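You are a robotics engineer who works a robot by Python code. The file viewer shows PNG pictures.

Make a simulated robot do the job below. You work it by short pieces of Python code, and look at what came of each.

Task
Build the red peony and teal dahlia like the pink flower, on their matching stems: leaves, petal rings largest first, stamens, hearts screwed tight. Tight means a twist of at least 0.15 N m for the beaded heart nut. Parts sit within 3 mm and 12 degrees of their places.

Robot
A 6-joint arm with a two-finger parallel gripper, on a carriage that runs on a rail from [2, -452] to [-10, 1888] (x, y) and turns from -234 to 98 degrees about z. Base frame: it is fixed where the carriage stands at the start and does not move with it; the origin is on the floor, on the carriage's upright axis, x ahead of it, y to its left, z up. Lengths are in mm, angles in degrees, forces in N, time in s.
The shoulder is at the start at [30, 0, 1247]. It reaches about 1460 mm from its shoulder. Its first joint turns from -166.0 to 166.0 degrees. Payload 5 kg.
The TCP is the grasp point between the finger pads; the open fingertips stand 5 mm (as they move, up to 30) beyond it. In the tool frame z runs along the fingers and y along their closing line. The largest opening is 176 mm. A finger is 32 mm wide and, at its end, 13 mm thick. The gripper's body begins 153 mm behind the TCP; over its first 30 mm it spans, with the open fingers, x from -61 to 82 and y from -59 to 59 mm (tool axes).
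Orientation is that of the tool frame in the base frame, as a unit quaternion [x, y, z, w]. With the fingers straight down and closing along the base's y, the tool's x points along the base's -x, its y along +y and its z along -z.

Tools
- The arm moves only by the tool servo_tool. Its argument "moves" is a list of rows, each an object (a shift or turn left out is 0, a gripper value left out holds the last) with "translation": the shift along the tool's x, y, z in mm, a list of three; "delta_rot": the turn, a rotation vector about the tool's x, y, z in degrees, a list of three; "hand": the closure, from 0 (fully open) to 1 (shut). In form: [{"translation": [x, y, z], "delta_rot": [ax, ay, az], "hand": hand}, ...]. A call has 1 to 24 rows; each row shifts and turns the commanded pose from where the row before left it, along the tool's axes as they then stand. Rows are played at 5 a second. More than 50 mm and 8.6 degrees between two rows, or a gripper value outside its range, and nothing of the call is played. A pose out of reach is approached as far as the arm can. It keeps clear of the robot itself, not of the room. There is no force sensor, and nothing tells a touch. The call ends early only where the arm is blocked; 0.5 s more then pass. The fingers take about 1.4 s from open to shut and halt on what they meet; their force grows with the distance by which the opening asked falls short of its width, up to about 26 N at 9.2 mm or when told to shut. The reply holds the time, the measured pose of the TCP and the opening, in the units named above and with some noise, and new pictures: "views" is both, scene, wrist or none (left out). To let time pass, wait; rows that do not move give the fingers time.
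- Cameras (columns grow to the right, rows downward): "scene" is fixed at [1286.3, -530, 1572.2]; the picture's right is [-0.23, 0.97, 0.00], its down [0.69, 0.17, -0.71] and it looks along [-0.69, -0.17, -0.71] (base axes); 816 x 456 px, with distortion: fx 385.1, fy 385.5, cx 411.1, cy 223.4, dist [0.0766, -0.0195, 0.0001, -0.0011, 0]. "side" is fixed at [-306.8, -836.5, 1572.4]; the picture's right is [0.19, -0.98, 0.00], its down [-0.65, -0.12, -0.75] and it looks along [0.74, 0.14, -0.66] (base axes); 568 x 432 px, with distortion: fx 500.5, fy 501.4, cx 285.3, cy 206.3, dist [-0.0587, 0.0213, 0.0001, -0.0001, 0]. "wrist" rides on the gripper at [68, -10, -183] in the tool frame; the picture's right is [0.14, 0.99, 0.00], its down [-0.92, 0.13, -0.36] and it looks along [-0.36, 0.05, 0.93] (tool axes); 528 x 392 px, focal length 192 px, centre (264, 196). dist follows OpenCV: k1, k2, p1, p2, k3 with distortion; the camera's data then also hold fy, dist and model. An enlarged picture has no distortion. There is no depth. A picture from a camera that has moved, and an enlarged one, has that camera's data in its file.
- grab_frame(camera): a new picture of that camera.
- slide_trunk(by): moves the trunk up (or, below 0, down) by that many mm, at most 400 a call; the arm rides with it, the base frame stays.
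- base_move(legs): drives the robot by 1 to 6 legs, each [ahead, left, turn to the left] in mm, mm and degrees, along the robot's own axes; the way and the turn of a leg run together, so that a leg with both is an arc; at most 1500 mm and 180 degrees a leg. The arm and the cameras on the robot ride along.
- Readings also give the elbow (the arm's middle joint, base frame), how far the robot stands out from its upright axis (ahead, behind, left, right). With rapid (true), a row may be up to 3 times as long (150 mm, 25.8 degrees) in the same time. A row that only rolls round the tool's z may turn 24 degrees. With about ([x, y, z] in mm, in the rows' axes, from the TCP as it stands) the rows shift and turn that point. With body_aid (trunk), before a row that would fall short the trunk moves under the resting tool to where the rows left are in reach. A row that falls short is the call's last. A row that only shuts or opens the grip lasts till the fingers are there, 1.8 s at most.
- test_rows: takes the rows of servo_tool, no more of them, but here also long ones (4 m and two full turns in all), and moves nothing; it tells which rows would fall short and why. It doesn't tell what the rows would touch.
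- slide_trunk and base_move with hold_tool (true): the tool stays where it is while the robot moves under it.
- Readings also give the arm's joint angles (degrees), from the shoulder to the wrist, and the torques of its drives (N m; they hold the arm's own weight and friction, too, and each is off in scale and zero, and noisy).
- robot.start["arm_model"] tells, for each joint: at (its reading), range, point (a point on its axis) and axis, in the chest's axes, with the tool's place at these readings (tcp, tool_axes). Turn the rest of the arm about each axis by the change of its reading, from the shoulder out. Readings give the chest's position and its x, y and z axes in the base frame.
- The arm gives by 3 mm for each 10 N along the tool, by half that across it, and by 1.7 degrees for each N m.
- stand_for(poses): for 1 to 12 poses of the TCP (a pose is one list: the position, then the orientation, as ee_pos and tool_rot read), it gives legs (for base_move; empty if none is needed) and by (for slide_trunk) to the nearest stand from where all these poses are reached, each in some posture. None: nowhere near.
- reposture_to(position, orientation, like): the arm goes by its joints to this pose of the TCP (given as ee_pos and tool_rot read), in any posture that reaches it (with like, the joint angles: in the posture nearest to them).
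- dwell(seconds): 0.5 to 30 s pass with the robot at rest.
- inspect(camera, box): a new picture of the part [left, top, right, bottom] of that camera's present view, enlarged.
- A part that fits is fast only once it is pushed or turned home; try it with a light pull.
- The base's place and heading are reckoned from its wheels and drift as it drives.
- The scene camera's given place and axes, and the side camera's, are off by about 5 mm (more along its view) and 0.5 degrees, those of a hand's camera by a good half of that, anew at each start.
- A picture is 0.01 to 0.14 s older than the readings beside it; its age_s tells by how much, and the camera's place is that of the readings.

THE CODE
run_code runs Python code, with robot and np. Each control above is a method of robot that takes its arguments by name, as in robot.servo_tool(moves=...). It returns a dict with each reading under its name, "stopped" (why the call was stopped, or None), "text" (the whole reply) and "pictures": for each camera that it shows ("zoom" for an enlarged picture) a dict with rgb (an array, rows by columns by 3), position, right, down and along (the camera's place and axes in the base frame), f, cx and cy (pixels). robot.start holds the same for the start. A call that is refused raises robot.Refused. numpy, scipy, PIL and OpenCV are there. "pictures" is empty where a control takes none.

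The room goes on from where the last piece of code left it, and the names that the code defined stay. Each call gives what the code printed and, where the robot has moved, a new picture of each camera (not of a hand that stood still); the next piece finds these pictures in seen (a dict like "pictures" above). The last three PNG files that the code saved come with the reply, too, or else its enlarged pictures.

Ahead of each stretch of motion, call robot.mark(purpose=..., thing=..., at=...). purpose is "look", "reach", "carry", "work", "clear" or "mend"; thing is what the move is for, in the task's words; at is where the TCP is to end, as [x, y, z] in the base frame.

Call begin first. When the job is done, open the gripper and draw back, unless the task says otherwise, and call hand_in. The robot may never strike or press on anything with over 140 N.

Request:
begin()

```text
The code runs in /workdir/runs/start0.
t: 0.0
ee_pos: [-48.4, -649.5, 1080.8]
tool_rot: [0.0, 1.0, 0.0, 0.0]
finger_gap: 176.0
joint angles: [96.9, 30.1, 0.0, 117.5, 0.0, 32.4, -96.9]
joint torques: [-4.38, -42.59, 0.31, -9.43, 0.24, 0.15, -0.33]
elbow: [-14.2, -360.4, 1785.3]
trunk travel left (down, up): [-214.0, 136.0]
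robot x, y, heading: [1.0, -0.5, 0.0]
stands out: [247.0, 247.0, 2119.0, 770.0]
chest position: [0.5, 0.4, 1248.2]
chest axes: [[1.0, 0.0, 0.0], [0.0, 1.0, 0.0], [0.0, 0.0, 1.0]]
at 0 s; pictures: scene, wrist, side
```

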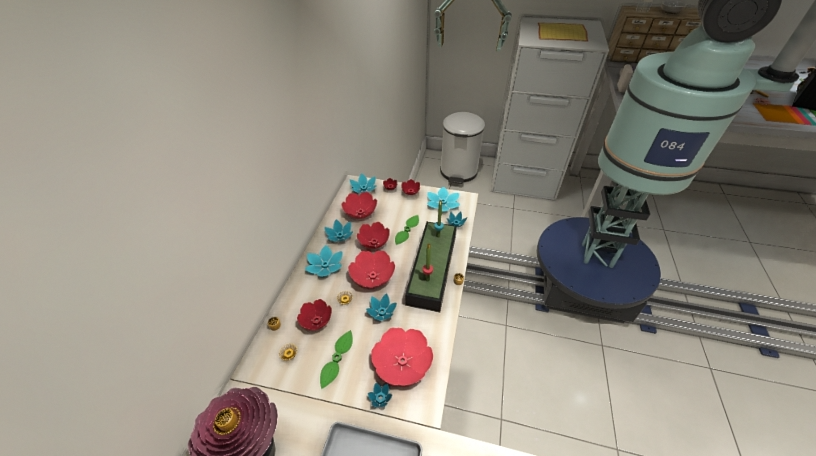

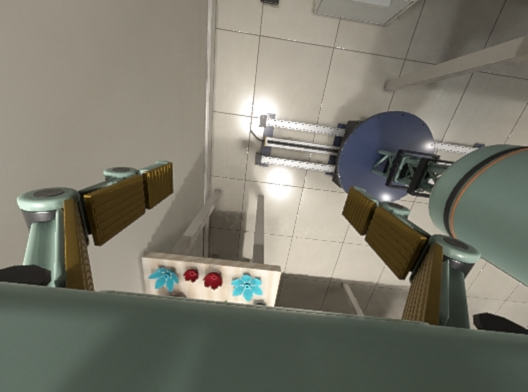

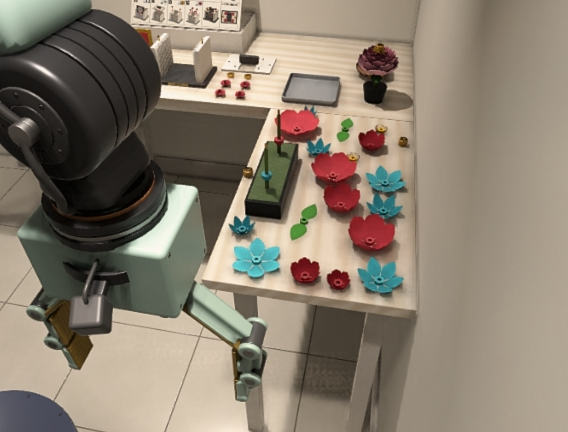

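```python
import pprint
s=robot.start
for k,v in s.items():
    if k!='pictures': print(k, ':', v)
for k,v in s['pictures'].items():
    print(k, {a:(b if a!='rgb' else b.shape) for a,b in v.items()})
r=robot.inspect(camera='scene', box=[220,160,500,456])
print(r['text'])
print({a:(b if a!='rgb' else b.shape) for a,b in r['pictures']['zoom'].items()})
r2=robot.inspect(camera='side', box=[200,30,440,320])
```

```text
stopped : None
text : t: 0.0
ee_pos: [-48.4, -649.5, 1080.8]
tool_rot: [0.0, 1.0, 0.0, 0.0]
finger_gap: 176.0
joint angles: [96.9, 30.1, 0.0, 117.5, 0.0, 32.4, -96.9]
joint torques: [-4.38, -42.59, 0.31, -9.43, 0.24, 0.15, -0.33]
elbow: [-14.2, -360.4, 1785.3]
trunk travel left (down, up): [-214.0, 136.0]
robot x, y, heading: [1.0, -0.5, 0.0]
stands out: [247.0, 247.0, 2119.0, 770.0]
chest position: [0.5, 0.4, 1248.2]
chest axes: [[1.0, 0.0, 0.0], [0.0, 1.0, 0.0], [0.0, 0.0, 1.0]]
t : 0.0
ee_pos : [-48.4, -649.5, 1080.8]
tool_rot : [0.0, 1.0, 0.0, 0.0]
finger_gap : 176.0
joint angles : [96.9, 30.1, 0.0, 117.5, 0.0, 32.4, -96.9]
joint torques : [-4.38, -42.59, 0.31, -9.43, 0.24, 0.15, -0.33]
elbow : [-14.2, -360.4, 1785.3]
trunk travel left (down, up) : [-214.0, 136.0]
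robot x, y, heading : [1.0, -0.5, 0.0]
stands out : [247.0, 247.0, 2119.0, 770.0]
chest position : [0.5, 0.4, 1248.2]
chest axes : [[1.0, 0.0, 0.0], [0.0, 1.0, 0.0], [0.0, 0.0, 1.0]]
arm_model : {'at': [96.92, 30.12, 0.0, 117.51, -0.01, 32.36, -96.92], 'range': [[-164.0, 164.0], [-84.0, 118.0], [0.0, 0.0], [2.0, 147.0], [-164.0, 164.0], [-115.0, 115.0], [-172.0, 172.0]], 'point': [[30.0, 0.0, -178.0], [30.0, 0.0, 0.0], [18.2, -97.1, 168.6], [-14.0, -362.3, 539.3], [-28.2, -480.0, 436.2], [-48.9, -650.0, 166.1], [-48.9, -650.0, 96.1]], 'axis': [[0.0, 0.0, -1.0], [0.9927, -0.1205, 0.0], [0.0, 0.0, 0.0], [0.9927, -0.1205, 0.0], [-0.0645, -0.5314, -0.8446], [0.9927, -0.1204, -0.0001], [-0.0001, 0.0, -1.0]], 'slides': [False, False, False, False, False, False, False], 'tcp': [-48.9, -650.0, -166.9], 'tool_axes': [[-1.0, 0.0, 0.0001], [0.0, 1.0, 0.0], [-0.0001, 0.0, -1.0]]}
scene {'position': array([1286.3, -530. , 1572.2]), 'right': array([-0.2336,  0.9723,  0.    ]), 'down': array([ 0.6873,  0.1651, -0.7073]), 'along': array([-0.6878, -0.1652, -0.7069]), 'f': 385.1, 'cx': 411.1, 'cy': 223.4, 'fy': 385.5, 'dist': array([ 0.0766, -0.0195,  0.0001, -0.0011,  0.    ]), 'model': 'radial', 'age_s': 0.029, 'rgb': (456, 816, 3)}
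wrist {'position': array([-117.2, -660.2, 1263. ]), 'right': array([-0.139 ,  0.9903,  0.0018]), 'down': array([0.9234, 0.1291, 0.3614]), 'along': array([ 0.3578,  0.0519, -0.9323]), 'f': 192.3, 'cx': 264.0, 'cy': 196.0, 'age_s': 0.039, 'rgb': (392, 528, 3)}
side {'position': array([-306.8, -836.5, 1572.4]), 'right': array([ 0.1879, -0.9822,  0.    ]), 'down': array([-0.648 , -0.124 , -0.7514]), 'along': array([ 0.7381,  0.1412, -0.6598]), 'f': 500.5, 'cx': 285.3, 'cy': 206.3, 'fy': 501.4, 'dist': array([-0.0587,  0.0213,  0.0001, -0.0001,  0.    ]), 'model': 'radial', 'age_s': 0.027, 'rgb': (432, 568, 3)}
1.56 times; it has an f, cx and cy of its own
{'position': array([1286.3, -530. , 1572.2]), 'right': array([-0.2336,  0.9723,  0.    ]), 'down': array([ 0.6873,  0.1651, -0.7073]), 'along': array([-0.6878, -0.1652, -0.7069]), 'f': 601.8, 'cx': 485.2, 'cy': 98.5, 'age_s': 0.029, 'rgb': (453, 816, 3)}
at 0 s; pictures: 002_zoom.png, 003_zoom.png
```

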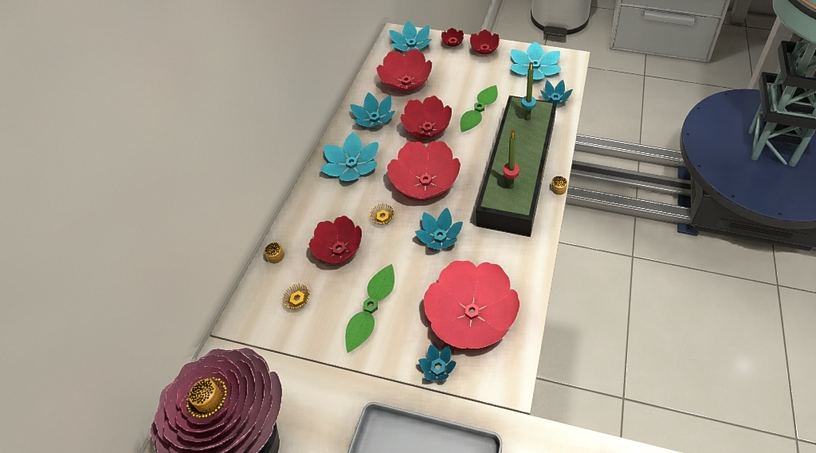

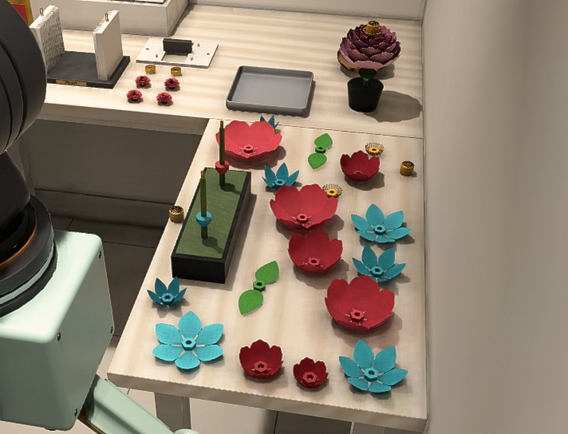

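```python
from PIL import Image
import cv2
Z={}
def zoom(cam,box,name):
    r=robot.inspect(camera=cam, box=list(box))
    p=r['pictures']['zoom']; Z[name]=p
    Image.fromarray(p['rgb']).save(name+'.png')
    print(name, r['text'], p['rgb'].shape, p['f'],p['cx'],p['cy'])
    return p
zoom('side',[330,35,425,107],'model_side')
zoom('scene',[170,380,306,456],'model_scene')
zoom('scene',[370,195,506,291],'stems_scene')
```

```text
model_side 5.89 times; it has an f, cx and cy of its own (434, 568, 3) 2947.6 -263.9 1018.5
model_scene 6.05 times; it has an f, cx and cy of its own (453, 816, 3) 2330.7 1419.9 -913.6
stems_scene 4.73 times; it has an f, cx and cy of its own (453, 816, 3) 1820.6 281.4 134.0
at 0 s; pictures: model_side.png, model_scene.png, stems_scene.png
```

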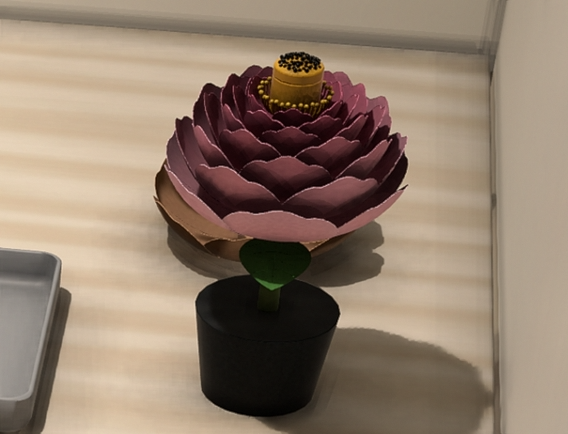

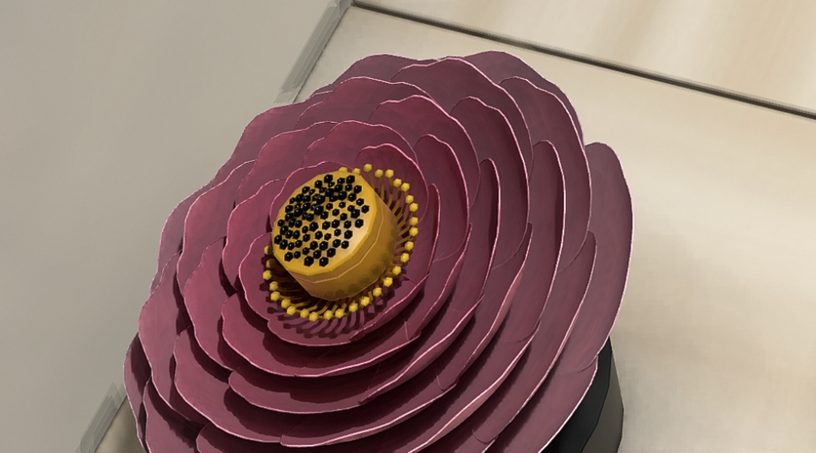

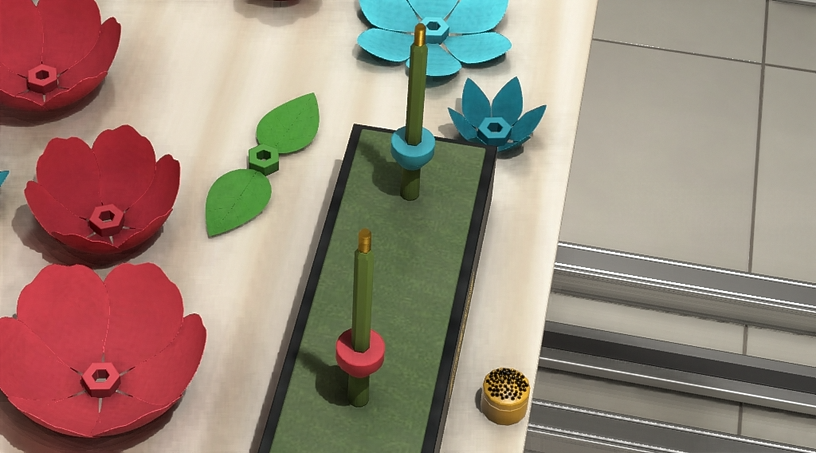

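```python
zoom('side',[232,100,326,172],'stemR_side')
zoom('side',[222,140,316,212],'stemT_side')
zoom('scene',[360,220,496,296],'stemR_scene')
```

```text
stemR_side 6.01 times; it has an f, cx and cy of its own (434, 568, 3) 3008.2 321.7 639.8
stemT_side 6.03 times; it has an f, cx and cy of its own (434, 568, 3) 3018.9 382.3 399.8
stemR_scene 5.98 times; it has an f, cx and cy of its own (453, 816, 3) 2303.4 307.4 20.1
at 0 s; pictures: stemR_side.png, stemT_side.png, stemR_scene.png
```

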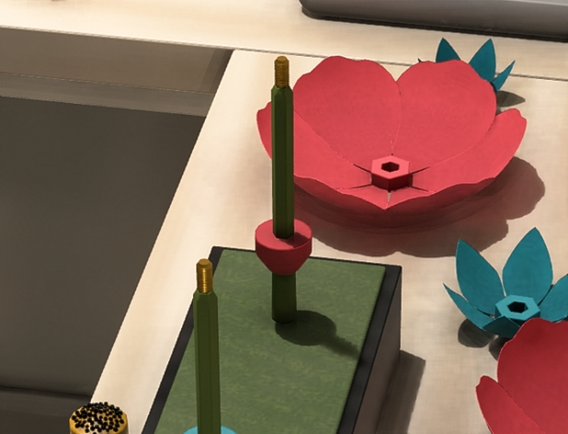

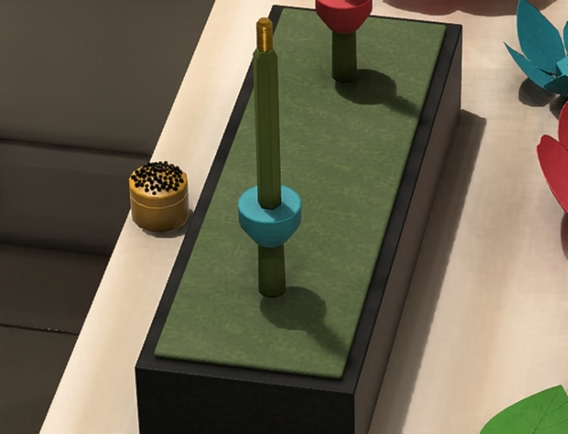

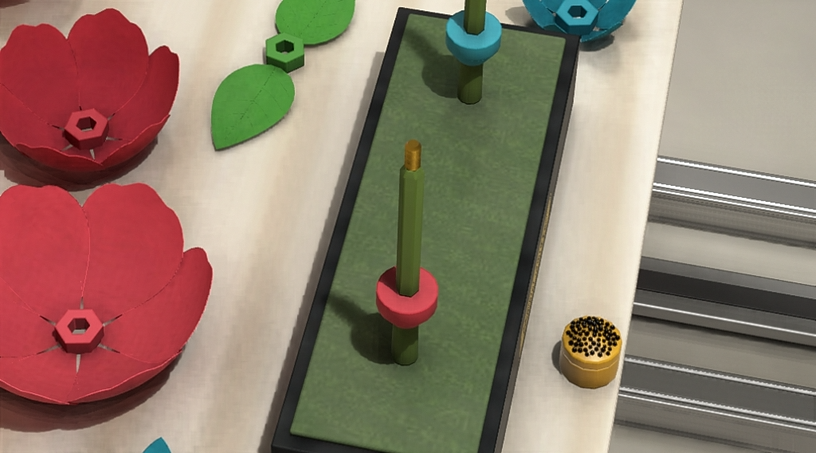

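```python
zoom('scene',[325,320,461,396],'a1')
zoom('scene',[255,285,391,361],'a2')
zoom('scene',[300,235,436,311],'a3')
```

```text
a1 6.05 times; it has an f, cx and cy of its own (453, 816, 3) 2329.3 515.6 -577.1
a2 6.00 times; it has an f, cx and cy of its own (453, 816, 3) 2310.8 928.7 -364.2
a3 5.99 times; it has an f, cx and cy of its own (453, 816, 3) 2305.8 663.6 -69.1
at 0 s; pictures: a1.png, a2.png, a3.png
```

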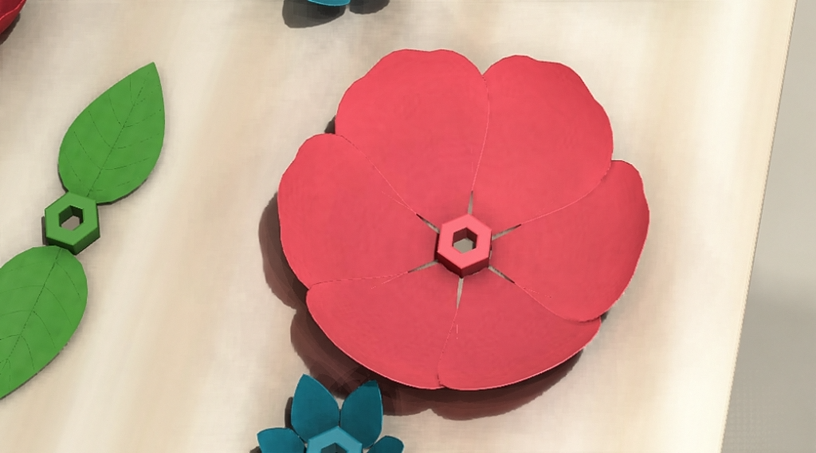

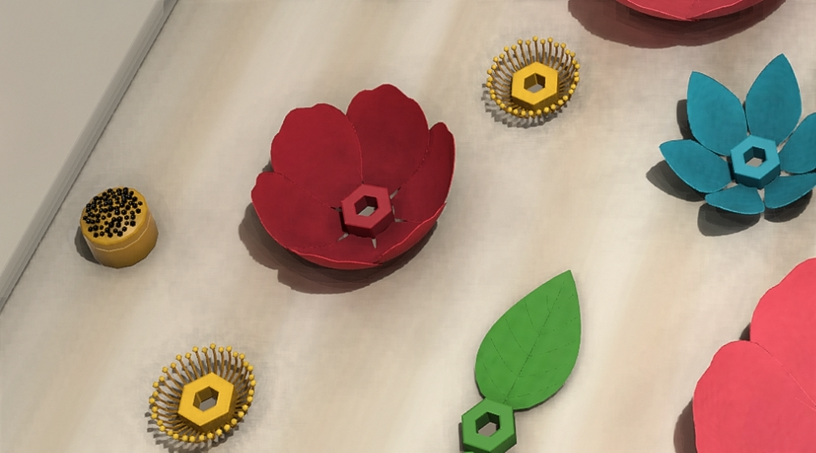

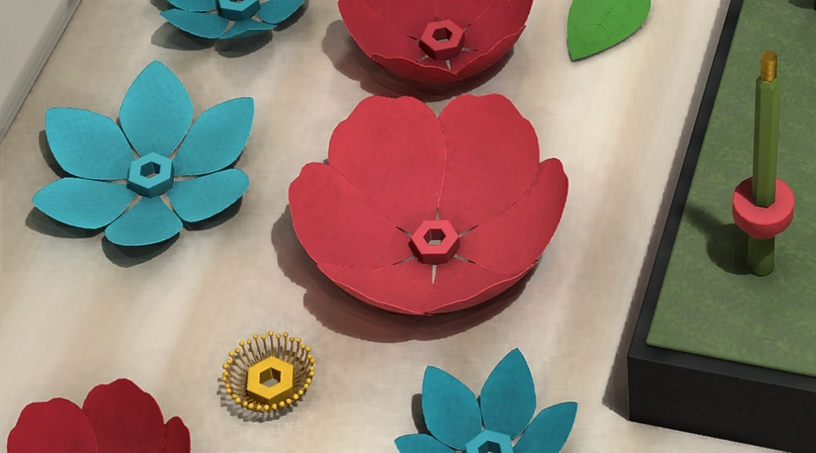

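```python
zoom('side',[218,208,312,280],'b1')
zoom('side',[285,230,379,302],'b2')
zoom('side',[320,190,414,262],'b3')
```

```text
b1 6.02 times; it has an f, cx and cy of its own (434, 568, 3) 3015.3 406.4 -10.4
b2 6.00 times; it has an f, cx and cy of its own (434, 568, 3) 3004.6 2.6 -142.0
b3 6.01 times; it has an f, cx and cy of its own (434, 568, 3) 3006.3 -208.5 98.3
at 0 s; pictures: b1.png, b2.png, b3.png
```

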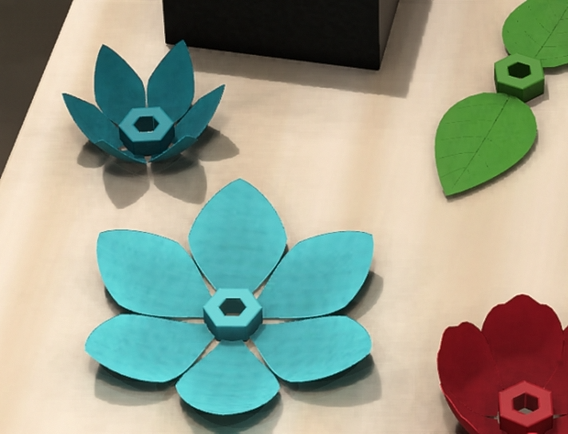

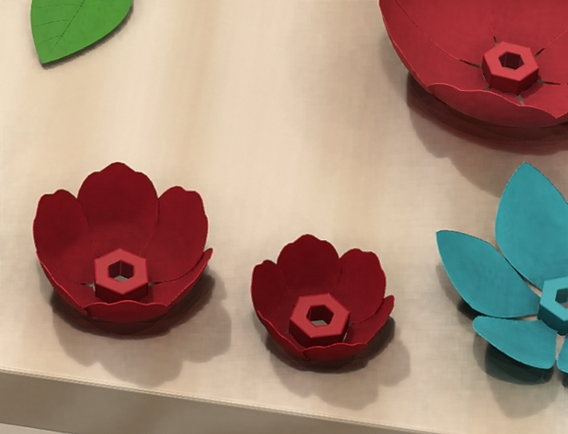

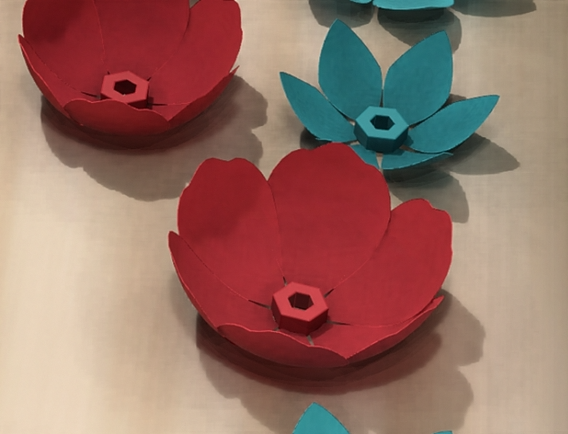

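```python
from scipy.spatial.transform import Rotation as Rot
from scipy.optimize import least_squares, minimize
from scipy import ndimage as ndi
np.set_printoptions(precision=2,suppress=True,linewidth=160)
def camR(p): return np.array([p['right'],p['down'],p['along']],float)
def proj(p,X):
    X=np.asarray(X,float); q=(X-np.asarray(p['position']))@camR(p).T
    x=q[...,0]/q[...,2]; y=q[...,1]/q[...,2]
    if 'dist' in p and p['dist'] is not None:
        k1,k2,p1,p2,k3=p['dist']; r2=x*x+y*y; c=1+k1*r2+k2*r2**2+k3*r2**3
        x,y=x*c+2*p1*x*y+p2*(r2+2*x*x), y*c+p1*(r2+2*y*y)+2*p2*x*y
    return np.stack([p['f']*x+p['cx'],p.get('fy',p['f'])*y+p['cy']],-1)
def ray(p,uv):
    uv=np.asarray(uv,float)
    x=(uv[0]-p['cx'])/p['f']; y=(uv[1]-p['cy'])/p.get('fy',p['f'])
    if 'dist' in p and p['dist'] is not None:
        x,y=cv2.undistortPoints(np.array([[[x,y]]]),np.eye(3),np.array(p['dist']))[0,0]
    d=np.array([x,y,1.])@camR(p); return np.asarray(p['position'],float),d/np.linalg.norm(d)
def tri(obs):
    A=np.zeros((3,3));b=np.zeros(3);L=[]
    for p,uv in obs:
        o,d=ray(p,uv); M=np.eye(3)-np.outer(d,d);A+=M;b+=M@o;L.append((o,M))
    X=np.linalg.solve(A,b); return X,[float(np.linalg.norm(M@(X-o))) for o,M in L]
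def onz(p,uv,z):
    o,d=ray(p,uv); return o+d*(z-o[2])/d[2]
S0=robot.start['pictures']['scene']; D0=robot.start['pictures']['side']; W0=robot.start['pictures']['wrist']
Zs=r['pictures']['zoom']; Zd=r2['pictures']['zoom']
rough={'R1':((472,310),(249,149)),'R2':((425,178),(302,217)),'R3':((407,81),(359,315)),'R4':((427,125),(314,263)),'R5':((339,245),(360,175)),
'R6':((484,46),(260,367)),'R7':((452,39),(310,378)),
'T1':((535,63),(189,343)),'T2':((352,162),(381,227)),'T3':((410,41),(372,372)),'T4':((372,116),(380,268)),'T5':((439,235),(280,182)),'T6':((556,98),(167,297)),'T7':((437,366),None),
'L1':((370,304),(320,150)),'L2':((480,106),(259,285)),'S1':((382,214),(332,191)),'S2':((297,297),(374,150)),'H1':((560,181),(176,210)),'H2':((273,249),(408,164)),
'tipR':((513,130),(221,121)),'tipT':((531,63),(204,168)),'colR':((511,171),(222,165)),'colT':((529,102),(204,216))}
P0={}
for k,(a,b) in rough.items():
    if b is None: continue
    X,e=tri([(Zs,a),(Zd,b)]); P0[k]=X; print(k,X,np.round(e,1))
```

```text
R1 [ 921.05 -636.48  781.04] [0.1 0.1]
R2 [ 720.92 -765.83  783.52] [1.3 1.3]
R3 [ 502.71 -874.79  778.41] [1.9 1.9]
R4 [ 606.04 -798.82  781.54] [1.1 1.1]
R5 [ 869.62 -855.23  782.29] [0.6 0.6]
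R6 [ 371.45 -749.69  782.62] [2.5 2.5]
R7 [ 365.07 -819.67  782.34] [1.9 1.9]
T1 [ 397.33 -640.93  781.66] [1.4 1.4]
T2 [ 717.26 -898.54  783.21] [1.9 1.9]
T3 [ 391.72 -902.21  782.45] [1.3 1.3]
T4 [ 610.3  -902.47  783.98] [0.5 0.5]
T5 [ 818.58 -713.2   783.11] [0.9 0.9]
T6 [ 484.31 -585.67  781.34] [1.4 1.4]
L1 [ 945.26 -774.9   780.45] [1.3 1.3]
L2 [ 537.79 -719.17  781.2 ] [0.4 0.4]
S1 [ 804.74 -809.63  785.58] [0.6 0.6]
S2 [ 960.57 -877.82  783.03] [0.3 0.3]
H1 [ 684.13 -550.09  795.07] [0.9 0.9]
H2 [ 904.79 -941.3   794.51] [0.5 0.5]
tipR [ 732.3  -621.84  950.58] [1.5 1.5]
tipT [ 591.21 -623.6   952.62] [0.4 0.4]
colR [ 735.58 -621.68  863.19] [1.1 1.1]
colT [ 588.7  -622.28  864.62] [0.8 0.8]
at 0 s; pictures: none, as the robot has not moved
```

```python
P0['T7']=onz(Zs,(437,366),782)
def zoomat(cam,base,X,name=None,s=6):
    uv=proj(base,X); H,W=base['rgb'].shape[:2]
    w,h=W/s,H/s
    l=min(max(uv[0]-w/2,0),W-w); t=min(max(uv[1]-h/2,0),H-h)
    r=robot.inspect(camera=cam,box=[int(round(l)),int(round(t)),int(round(l+w)),int(round(t+h))])
    p=r['pictures']['zoom']
    if name: Z[name]=p
    return p
parts=[k for k in P0 if k[0] in 'RTLSH']
for k in P0:
    zoomat('scene',S0,P0[k],k+'_s'); zoomat('side',D0,P0[k],k+'_d')
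def crop(p,uv,half,scale):
    M=np.array([[scale,0,scale*(half-uv[0])],[0,scale,scale*(half-uv[1])]],float)
    n=int(2*half*scale)
    return cv2.warpAffine(p['rgb'],M,(n,n),flags=cv2.INTER_CUBIC),M
def mosaic(ims,cols):
    h=max(i.shape[0] for i in ims); w=max(i.shape[1] for i in ims)
    rows=(len(ims)+cols-1)//cols
    out=np.zeros((rows*h,cols*w,3),np.uint8)
    for n,i in enumerate(ims):
        out[(n//cols)*h:(n//cols)*h+i.shape[0],(n%cols)*w:(n%cols)*w+i.shape[1]]=i
    return out
def label(im,t):
    im=np.ascontiguousarray(im); cv2.putText(im,t,(4,16),cv2.FONT_HERSHEY_SIMPLEX,0.55,(0,0,0),3); cv2.putText(im,t,(4,16),cv2.FONT_HERSHEY_SIMPLEX,0.55,(255,255,255),1); return im
def save(im,n): Image.fromarray(im).save(n+'.png')
for suf in 'sd':
    ims=[label(crop(Z[k+'_'+suf],proj(Z[k+'_'+suf],P0[k]),50,2.4)[0],k) for k in sorted(parts)]
    save(mosaic(ims,5),'hubs_'+suf)
```

```text
at 0 s; pictures: hubs_s.png, hubs_d.png
```

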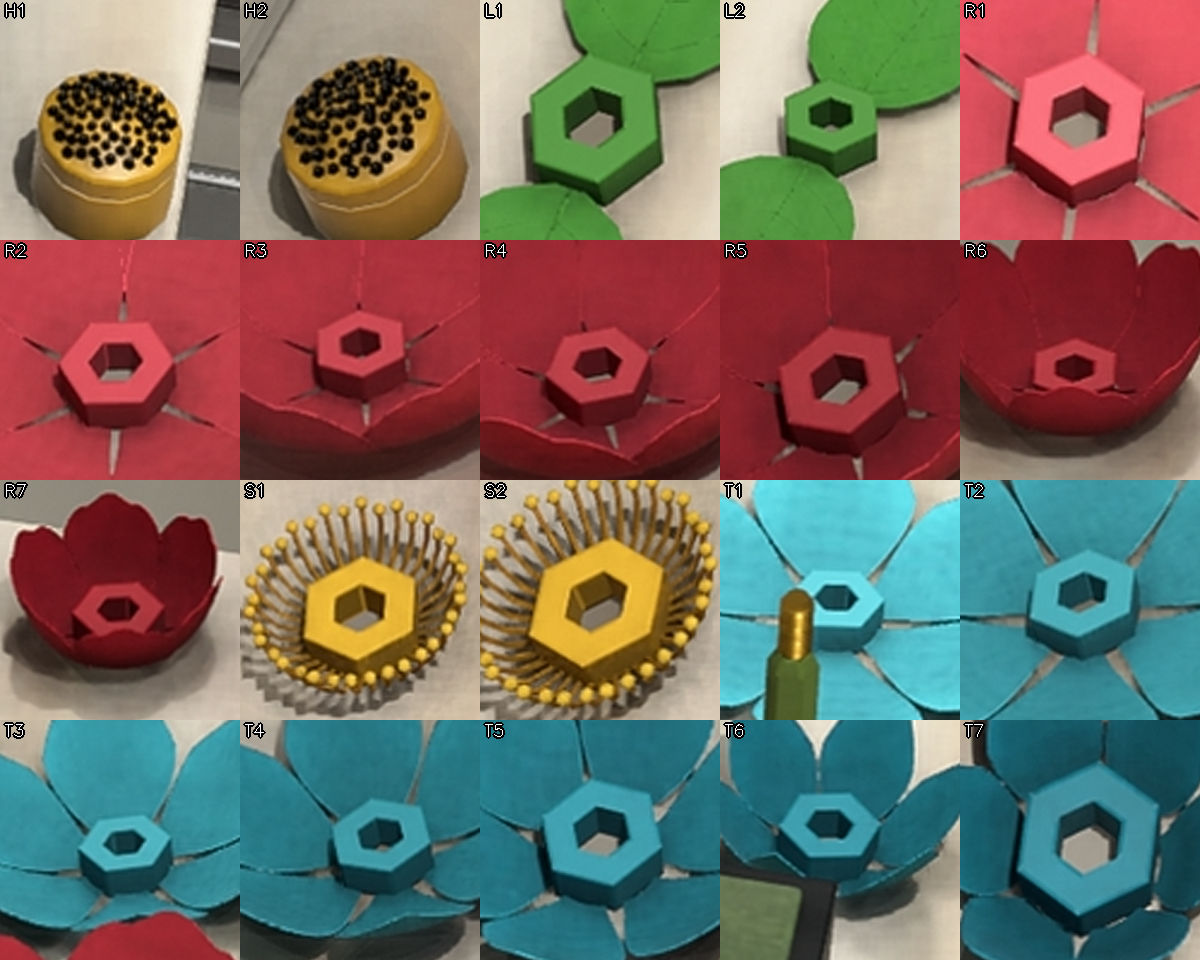

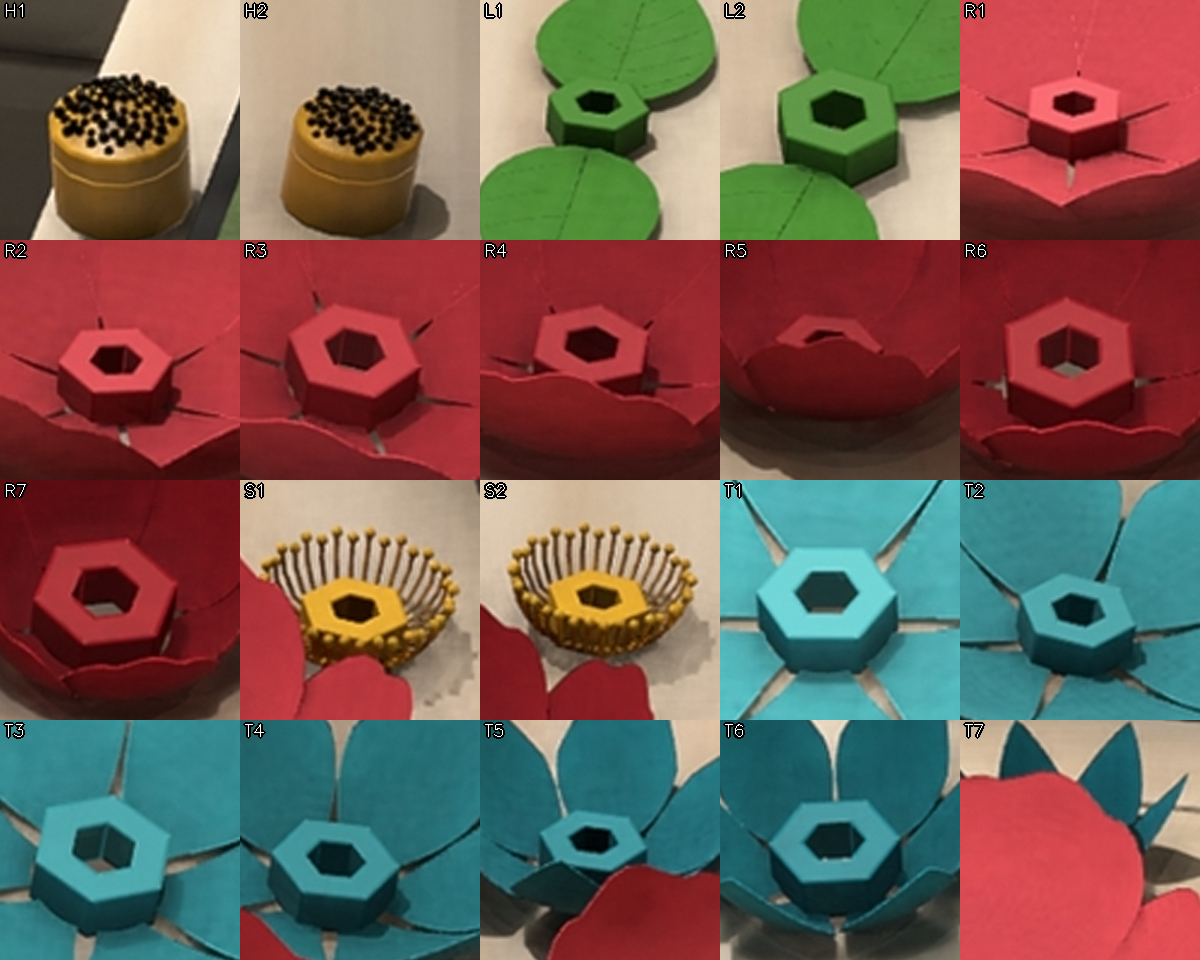

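```python
def hexpts(c,R,th):
    a=np.radians(th+60*np.arange(6)); return np.stack([c[0]+R*np.cos(a),c[1]+R*np.sin(a),np.full(6,c[2])],-1)
def prep(p,sig):
    key='g%.2f'%sig
    if key not in p:
        im=np.sqrt(p['rgb'].astype(np.float32)+4)
        p[key]=cv2.GaussianBlur(im,(0,0),sig)
    return p[key]
def samp(im,uv):
    uv=np.asarray(uv,np.float32).reshape(-1,2)
    return np.stack([ndi.map_coordinates(im[...,c],[uv[:,1],uv[:,0]],order=1,mode='nearest') for c in range(3)],-1)
def edge_score(p,polys,sig,n=8,pw=0.7):
    im=prep(p,sig); A=[];N=[]
    t=np.linspace(0.15,0.85,n)[None,:,None]
    for P in polys:
        uv=proj(p,P); a=uv; b=np.roll(uv,-1,0); d=b-a; nn=np.stack([-d[:,1],d[:,0]],-1); nn/=np.linalg.norm(nn,axis=1)[:,None]
        A.append((a[:,None]+t*d[:,None]).reshape(-1,2)); N.append(np.repeat(nn,n,0))
    A=np.concatenate(A);N=np.concatenate(N)
    g=(samp(im,A+0.7*N)-samp(im,A-0.7*N)).reshape(-1,n,3).mean(1)
    return float((np.linalg.norm(g,axis=1)**pw).mean())
def fithex(p,c0,Ro,Ri,th0=None,free=False,rng=2.0):
    c0=np.array(c0,float); best=[]
    ths=np.arange(0,60,6) if th0 is None else [th0]
    def polys(x):
        c=[x[0],x[1],c0[2]]
        ro,ri=(x[3],x[4]) if len(x)>3 else (Ro,Ri)
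        return [hexpts(c,ro,x[2]),hexpts(c,ri,x[2])]
    for th in ths:
        for dx in np.arange(-rng,rng+.1,1):
            for dy in np.arange(-rng,rng+.1,1):
                x=[c0[0]+dx,c0[1]+dy,th]; best.append((edge_score(p,polys(x),1.8),x))
    best.sort(key=lambda a:-a[0]); res=[]
    for s,x in best[:3]:
        x=np.array(x+([Ro,Ri] if free else []))
        for sig in (1.5,0.8):
            st=np.diag([.5,.5,3,.4,.4][:len(x)])
            o=minimize(lambda x:-edge_score(p,polys(x),sig),x,method='Nelder-Mead',options=dict(initial_simplex=np.vstack([x,x+st]),xatol=.02,fatol=1e-4)); x=o.x
        res.append((o.fun,x))
    res.sort(key=lambda a:a[0]); return res[0][1],-res[0][0]
def drawpolys(p,polys,center,half=50,scale=2.4,t=''):
    im,M=crop(p,proj(p,center),half,scale); im=np.ascontiguousarray(im)
    for P in polys:
        uv=proj(p,P)@M[:,:2].T+M[:,2]
        cv2.polylines(im,[np.round(uv*16).astype(np.int32)],True,(255,255,255),1,cv2.LINE_AA,4)
    return label(im,t)
F={}
hubs=[k for k in sorted(parts) if k[0]!='H']
for suf in 'sd':
    ims=[]
    for k in hubs:
        p=Z[k+'_'+suf]
        if (k,suf) in [('T7','d'),('R5','d')]: continue
        c0=onz(Zs,rough[k][0],782) if suf=='s' else onz(Zd,rough[k][1],782)
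        x,s=fithex(p,c0,13,6,free=True,rng=3)
        F[k,suf]=x; print(k,suf,x,round(x[2]%60,1),round(s,2))
        c=[x[0],x[1],782]
        ims.append(drawpolys(p,[hexpts(c,x[3],x[2]),hexpts(c,x[4],x[2])],c,t=k))
    save(mosaic(ims,5),'fit_'+suf)
```

```text
L1 s [ 946.34 -775.51   23.37   11.59    5.23] 23.4 1.56
L2 s [ 540.49 -720.67   35.87   12.3     7.6 ] 35.9 1.32
R1 s [ 921.16 -636.62    7.9    10.42    4.93] 7.9 2.37
R2 s [ 723.55 -765.86   32.09   12.74    8.17] 32.1 1.26
R3 s [ 503.94 -872.88   34.09   13.87    7.94] 34.1 1.19
R4 s [ 607.69 -798.87   -1.35   10.34    4.83] 58.6 2.25
R5 s [ 869.26 -856.41    6.65   13.82    6.12] 6.6 0.87
R6 s [ 373.6  -750.52   72.78   10.13    4.84] 12.8 2.26
R7 s [ 367.75 -819.44   50.06   10.22    4.81] 50.1 2.41
S1 s [ 806.77 -809.51   16.99   13.39    7.64] 17.0 1.57
S2 s [ 963.59 -880.68   54.83   13.14    6.89] 54.8 1.18
T1 s [ 397.18 -641.91   40.14   10.42    4.79] 40.1 2.56
T2 s [ 717.25 -898.7    16.71   12.58    7.69] 16.7 1.4
T3 s [ 391.75 -901.33   -4.54   10.42    4.76] 55.5 2.76
T4 s [ 606.29 -900.11   31.79   10.39    4.78] 31.8 2.52
T5 s [ 820.28 -716.25   57.08   14.04    6.07] 57.1 1.14
T6 s [ 483.72 -589.02   47.41   12.82    7.71] 47.4 1.54
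T7 s [1007.12 -662.99   49.9    13.21    6.63] 49.9 1.13
L1 d [ 942.59 -774.32   62.78   11.82    3.48] 2.8 2.09
L2 d [ 539.19 -718.42   73.52   10.79    4.86] 13.5 2.39
R1 d [ 917.63 -635.56    5.22   13.09    3.58] 5.2 1.73
R2 d [ 722.77 -764.97  104.39   10.49    4.74] 44.4 2.82
R3 d [ 501.14 -873.58   21.24   10.46    4.84] 21.2 2.32
R4 d [ 609.29 -797.     57.58   13.04    4.84] 57.6 1.81
R6 d [ 370.49 -746.11   55.32   12.73    7.19] 55.3 1.04
R7 d [ 364.12 -816.43   47.66   12.6     7.73] 47.7 1.34
S1 d [ 806.91 -808.7    16.14   10.48    4.69] 16.1 2.94
S2 d [ 963.35 -877.45   12.94   10.52    4.64] 12.9 2.69
T1 d [ 398.17 -638.6    40.48   10.52    4.87] 40.5 2.59
T2 d [ 715.96 -898.32   78.16   10.47    4.75] 18.2 2.68
T3 d [ 390.17 -899.9    53.93   10.45    4.87] 53.9 2.24
T4 d [ 607.25 -901.64   31.95   13.31    7.59] 31.9 1.23
T5 d [ 819.95 -711.67   26.31   10.49    4.7 ] 26.3 2.9
T6 d [ 483.34 -584.99   45.46   10.47    4.84] 45.5 2.73
at 0 s; pictures: fit_s.png, fit_d.png
```

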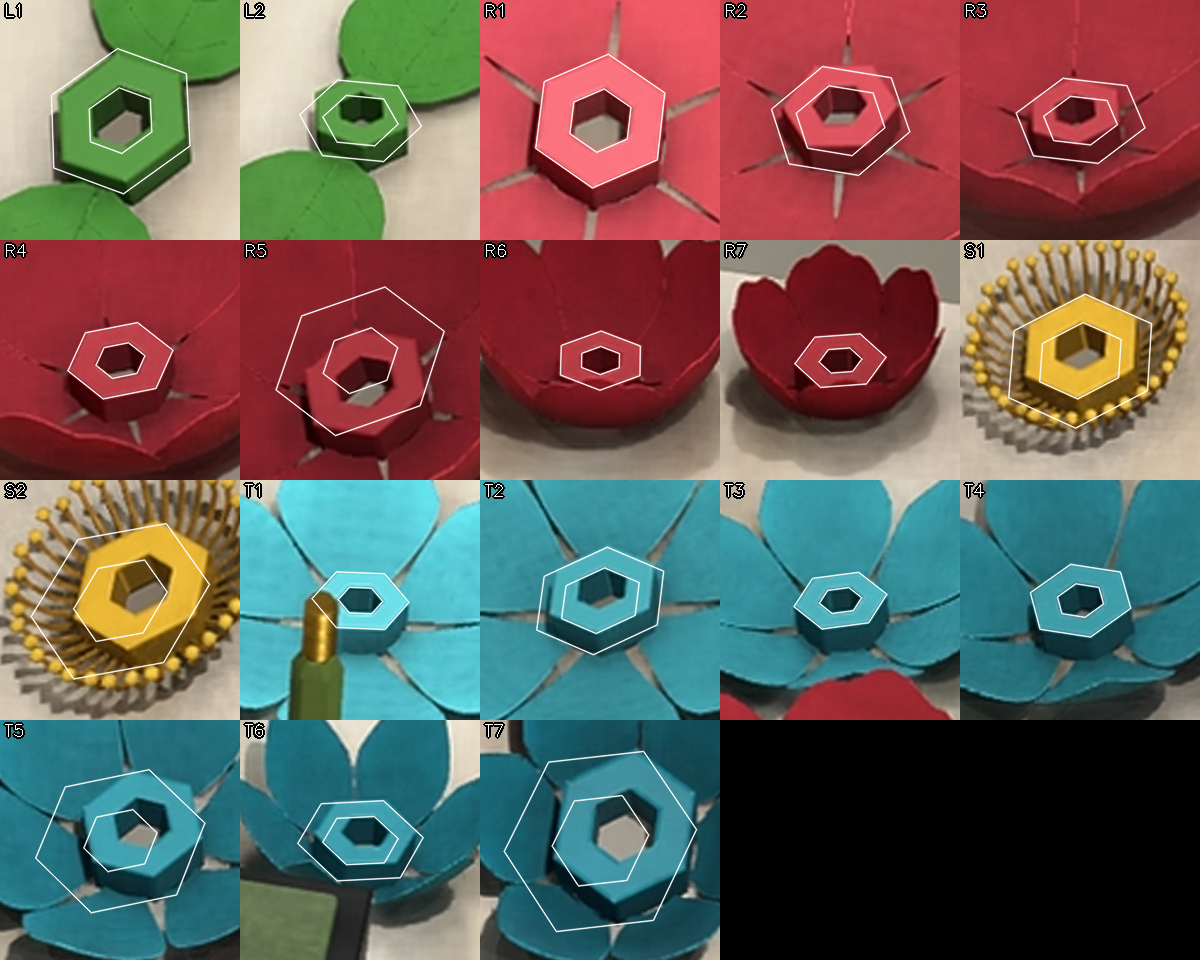

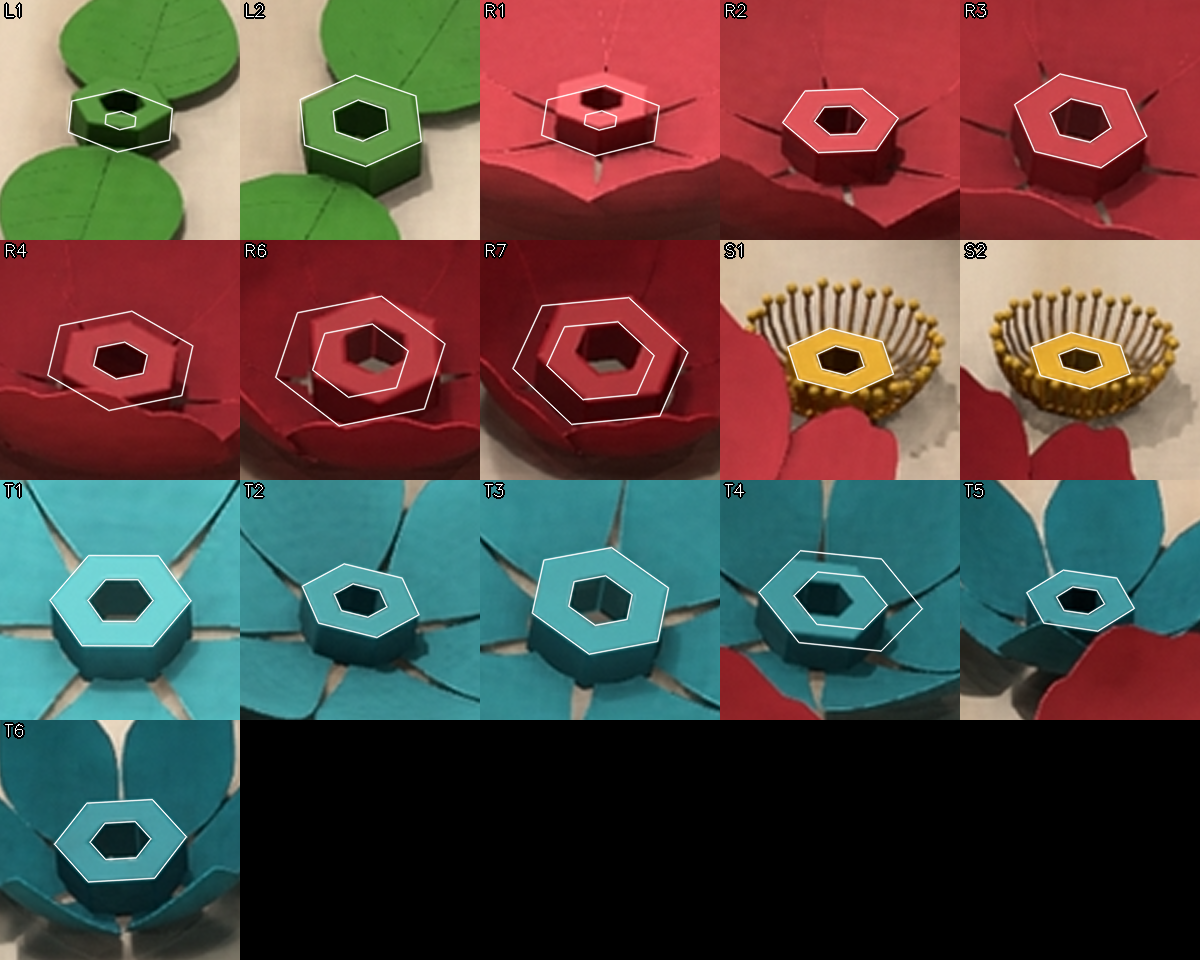

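```python
for suf in 'sd':
    ims=[]
    for k in hubs:
        p=Z[k+'_'+suf]
        if (k,suf) in [('T7','d'),('R5','d')]: continue
        c0=onz(Zs,rough[k][0],782) if suf=='s' else onz(Zd,rough[k][1],782)
        x,s=fithex(p,c0,10.4,4.8,free=False,rng=4)
        F[k,suf]=x; print(k,suf,x,round(x[2]%60,1),round(s,2))
        c=[x[0],x[1],782]
        ims.append(drawpolys(p,[hexpts(c,10.4,x[2]),hexpts(c,4.8,x[2])],c,t=k))
    save(mosaic(ims,5),'fit_'+suf)
```

```text
L1 s [ 945.71 -775.7    25.14] 25.1 1.94
L2 s [ 537.48 -721.27   16.04] 16.0 2.32
R1 s [ 921.11 -636.6     7.43] 7.4 2.34
R2 s [ 720.36 -766.96   44.68] 44.7 2.2
R3 s [ 501.33 -874.92   22.51] 22.5 2.34
R4 s [ 607.69 -798.88   58.4 ] 58.4 2.25
R5 s [ 872.8  -854.18   32.69] 32.7 1.99
R6 s [ 373.6  -750.51   12.41] 12.4 2.23
R7 s [ 367.78 -819.43   50.25] 50.3 2.39
S1 s [ 804.05 -810.46   17.37] 17.4 2.7
S2 s [ 960.48 -878.74   14.4 ] 14.4 2.57
T1 s [ 397.18 -641.9    40.11] 40.1 2.56
T2 s [ 714.58 -899.48   18.35] 18.4 2.43
T3 s [ 391.75 -901.31   55.67] 55.7 2.76
T4 s [ 606.27 -900.12   32.07] 32.1 2.52
T5 s [ 816.31 -713.76   27.85] 27.8 2.29
T6 s [ 481.04 -588.43   45.83] 45.8 2.68
T7 s [1004.38 -660.35    8.65] 8.6 2.25
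L1 d [ 942.69 -772.98   55.24] 55.2 1.48
L2 d [ 539.21 -718.58   17.53] 17.5 2.39
R1 d [ 925.32 -634.4     8.16] 8.2 2.8
R2 d [ 722.74 -764.95   43.93] 43.9 2.81
R3 d [ 501.13 -873.58   21.73] 21.7 2.31
R4 d [ 609.26 -796.97   57.67] 57.7 2.52
R6 d [ 373.29 -747.76   12.36] 12.4 2.01
R7 d [ 366.62 -817.4    48.5 ] 48.5 2.2
S1 d [ 806.9  -808.71   16.41] 16.4 2.92
S2 d [ 963.34 -877.43   12.97] 13.0 2.66
T1 d [ 398.11 -638.61   40.22] 40.2 2.57
T2 d [ 715.96 -898.34   18.05] 18.0 2.68
T3 d [ 390.16 -899.9    -5.78] 54.2 2.24
T4 d [ 607.12 -898.84   31.19] 31.2 2.64
T5 d [ 819.93 -711.68   26.16] 26.2 2.88
T6 d [ 483.35 -584.99   45.54] 45.5 2.72
at 0 s; pictures: fit_s.png, fit_d.png
```

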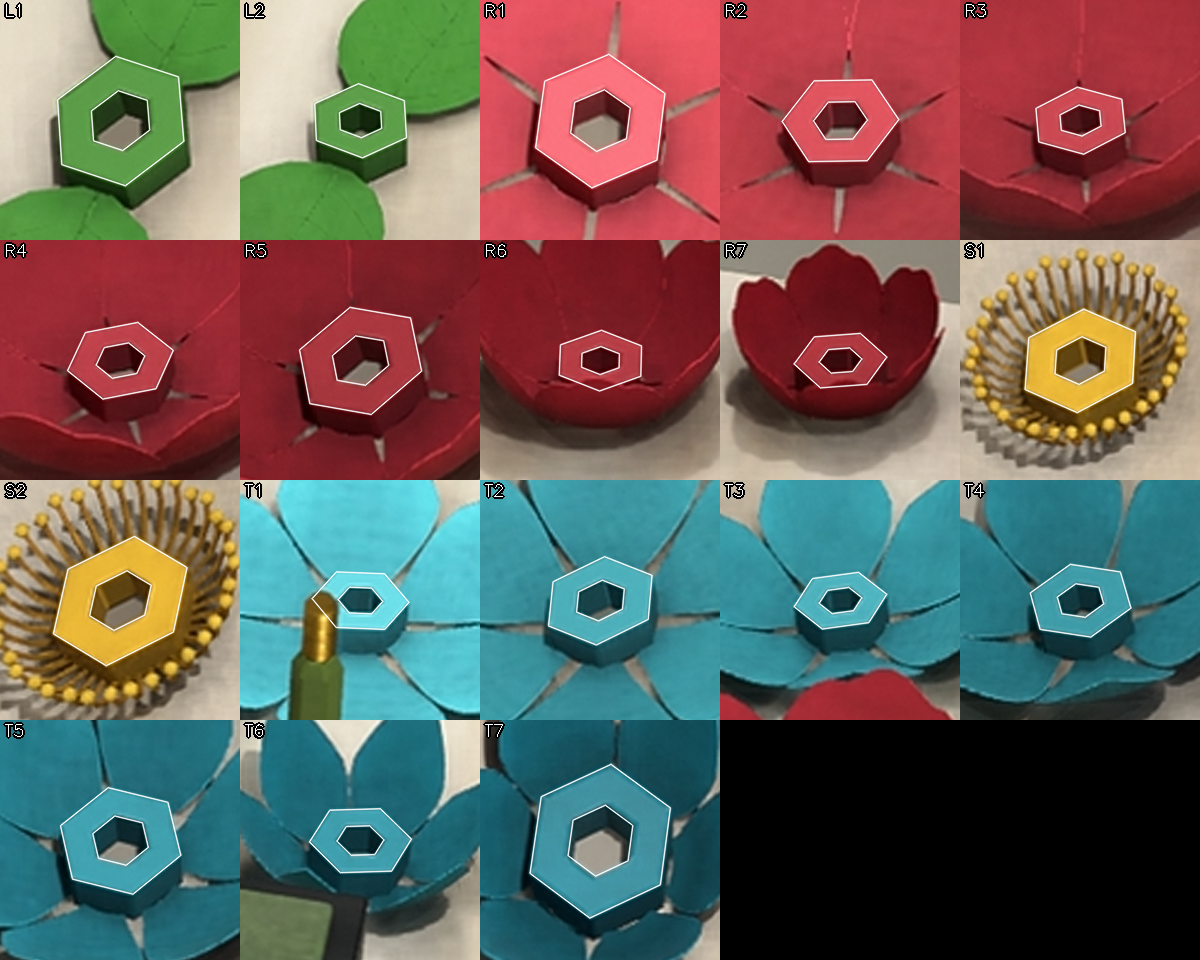

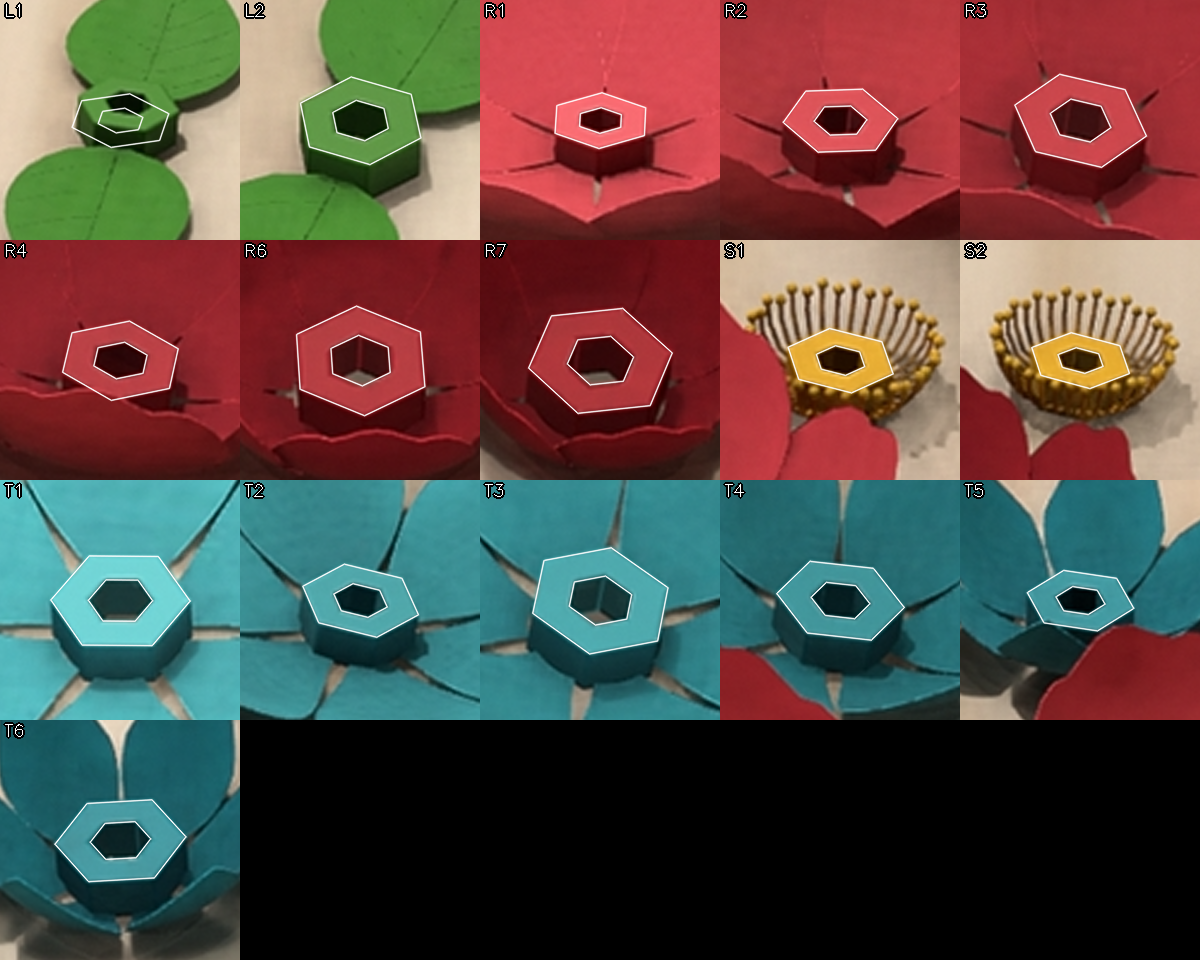

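```python
x,s=fithex(Z['L1_d'],[949,-773,782],10.4,4.8,rng=2); F['L1','d']=x; print(x,s)
ims=[]
for k in ['tipR','tipT']:
    for suf in 'sd':
        p=Z[k+'_'+suf]; ims.append(label(crop(p,proj(p,P0[k]-[0,0,20]),50,4)[0],k+suf))
for k in ['colR','colT']:
    for suf in 'sd':
        p=Z[k+'_'+suf]; ims.append(label(crop(p,proj(p,P0[k]+[0,0,10]),50,4)[0],k+suf))
ims=[(255*(i/255.)**0.7).astype(np.uint8) for i in ims]
save(mosaic(ims,4),'stems')
zoom('side',[0,190,300,420],'grip_side')
zoom('scene',[400,0,536,76],'grip_scene')
```

```text
[ 949.33 -773.98   22.85] 2.5513885021209717
grip_side 1.84 times; it has an f, cx and cy of its own (434, 568, 3) 923.2 540.1 30.4
grip_scene 6.10 times; it has an f, cx and cy of its own (453, 816, 3) 2347.5 66.7 1332.8
at 0 s; pictures: stems.png, grip_side.png, grip_scene.png
```

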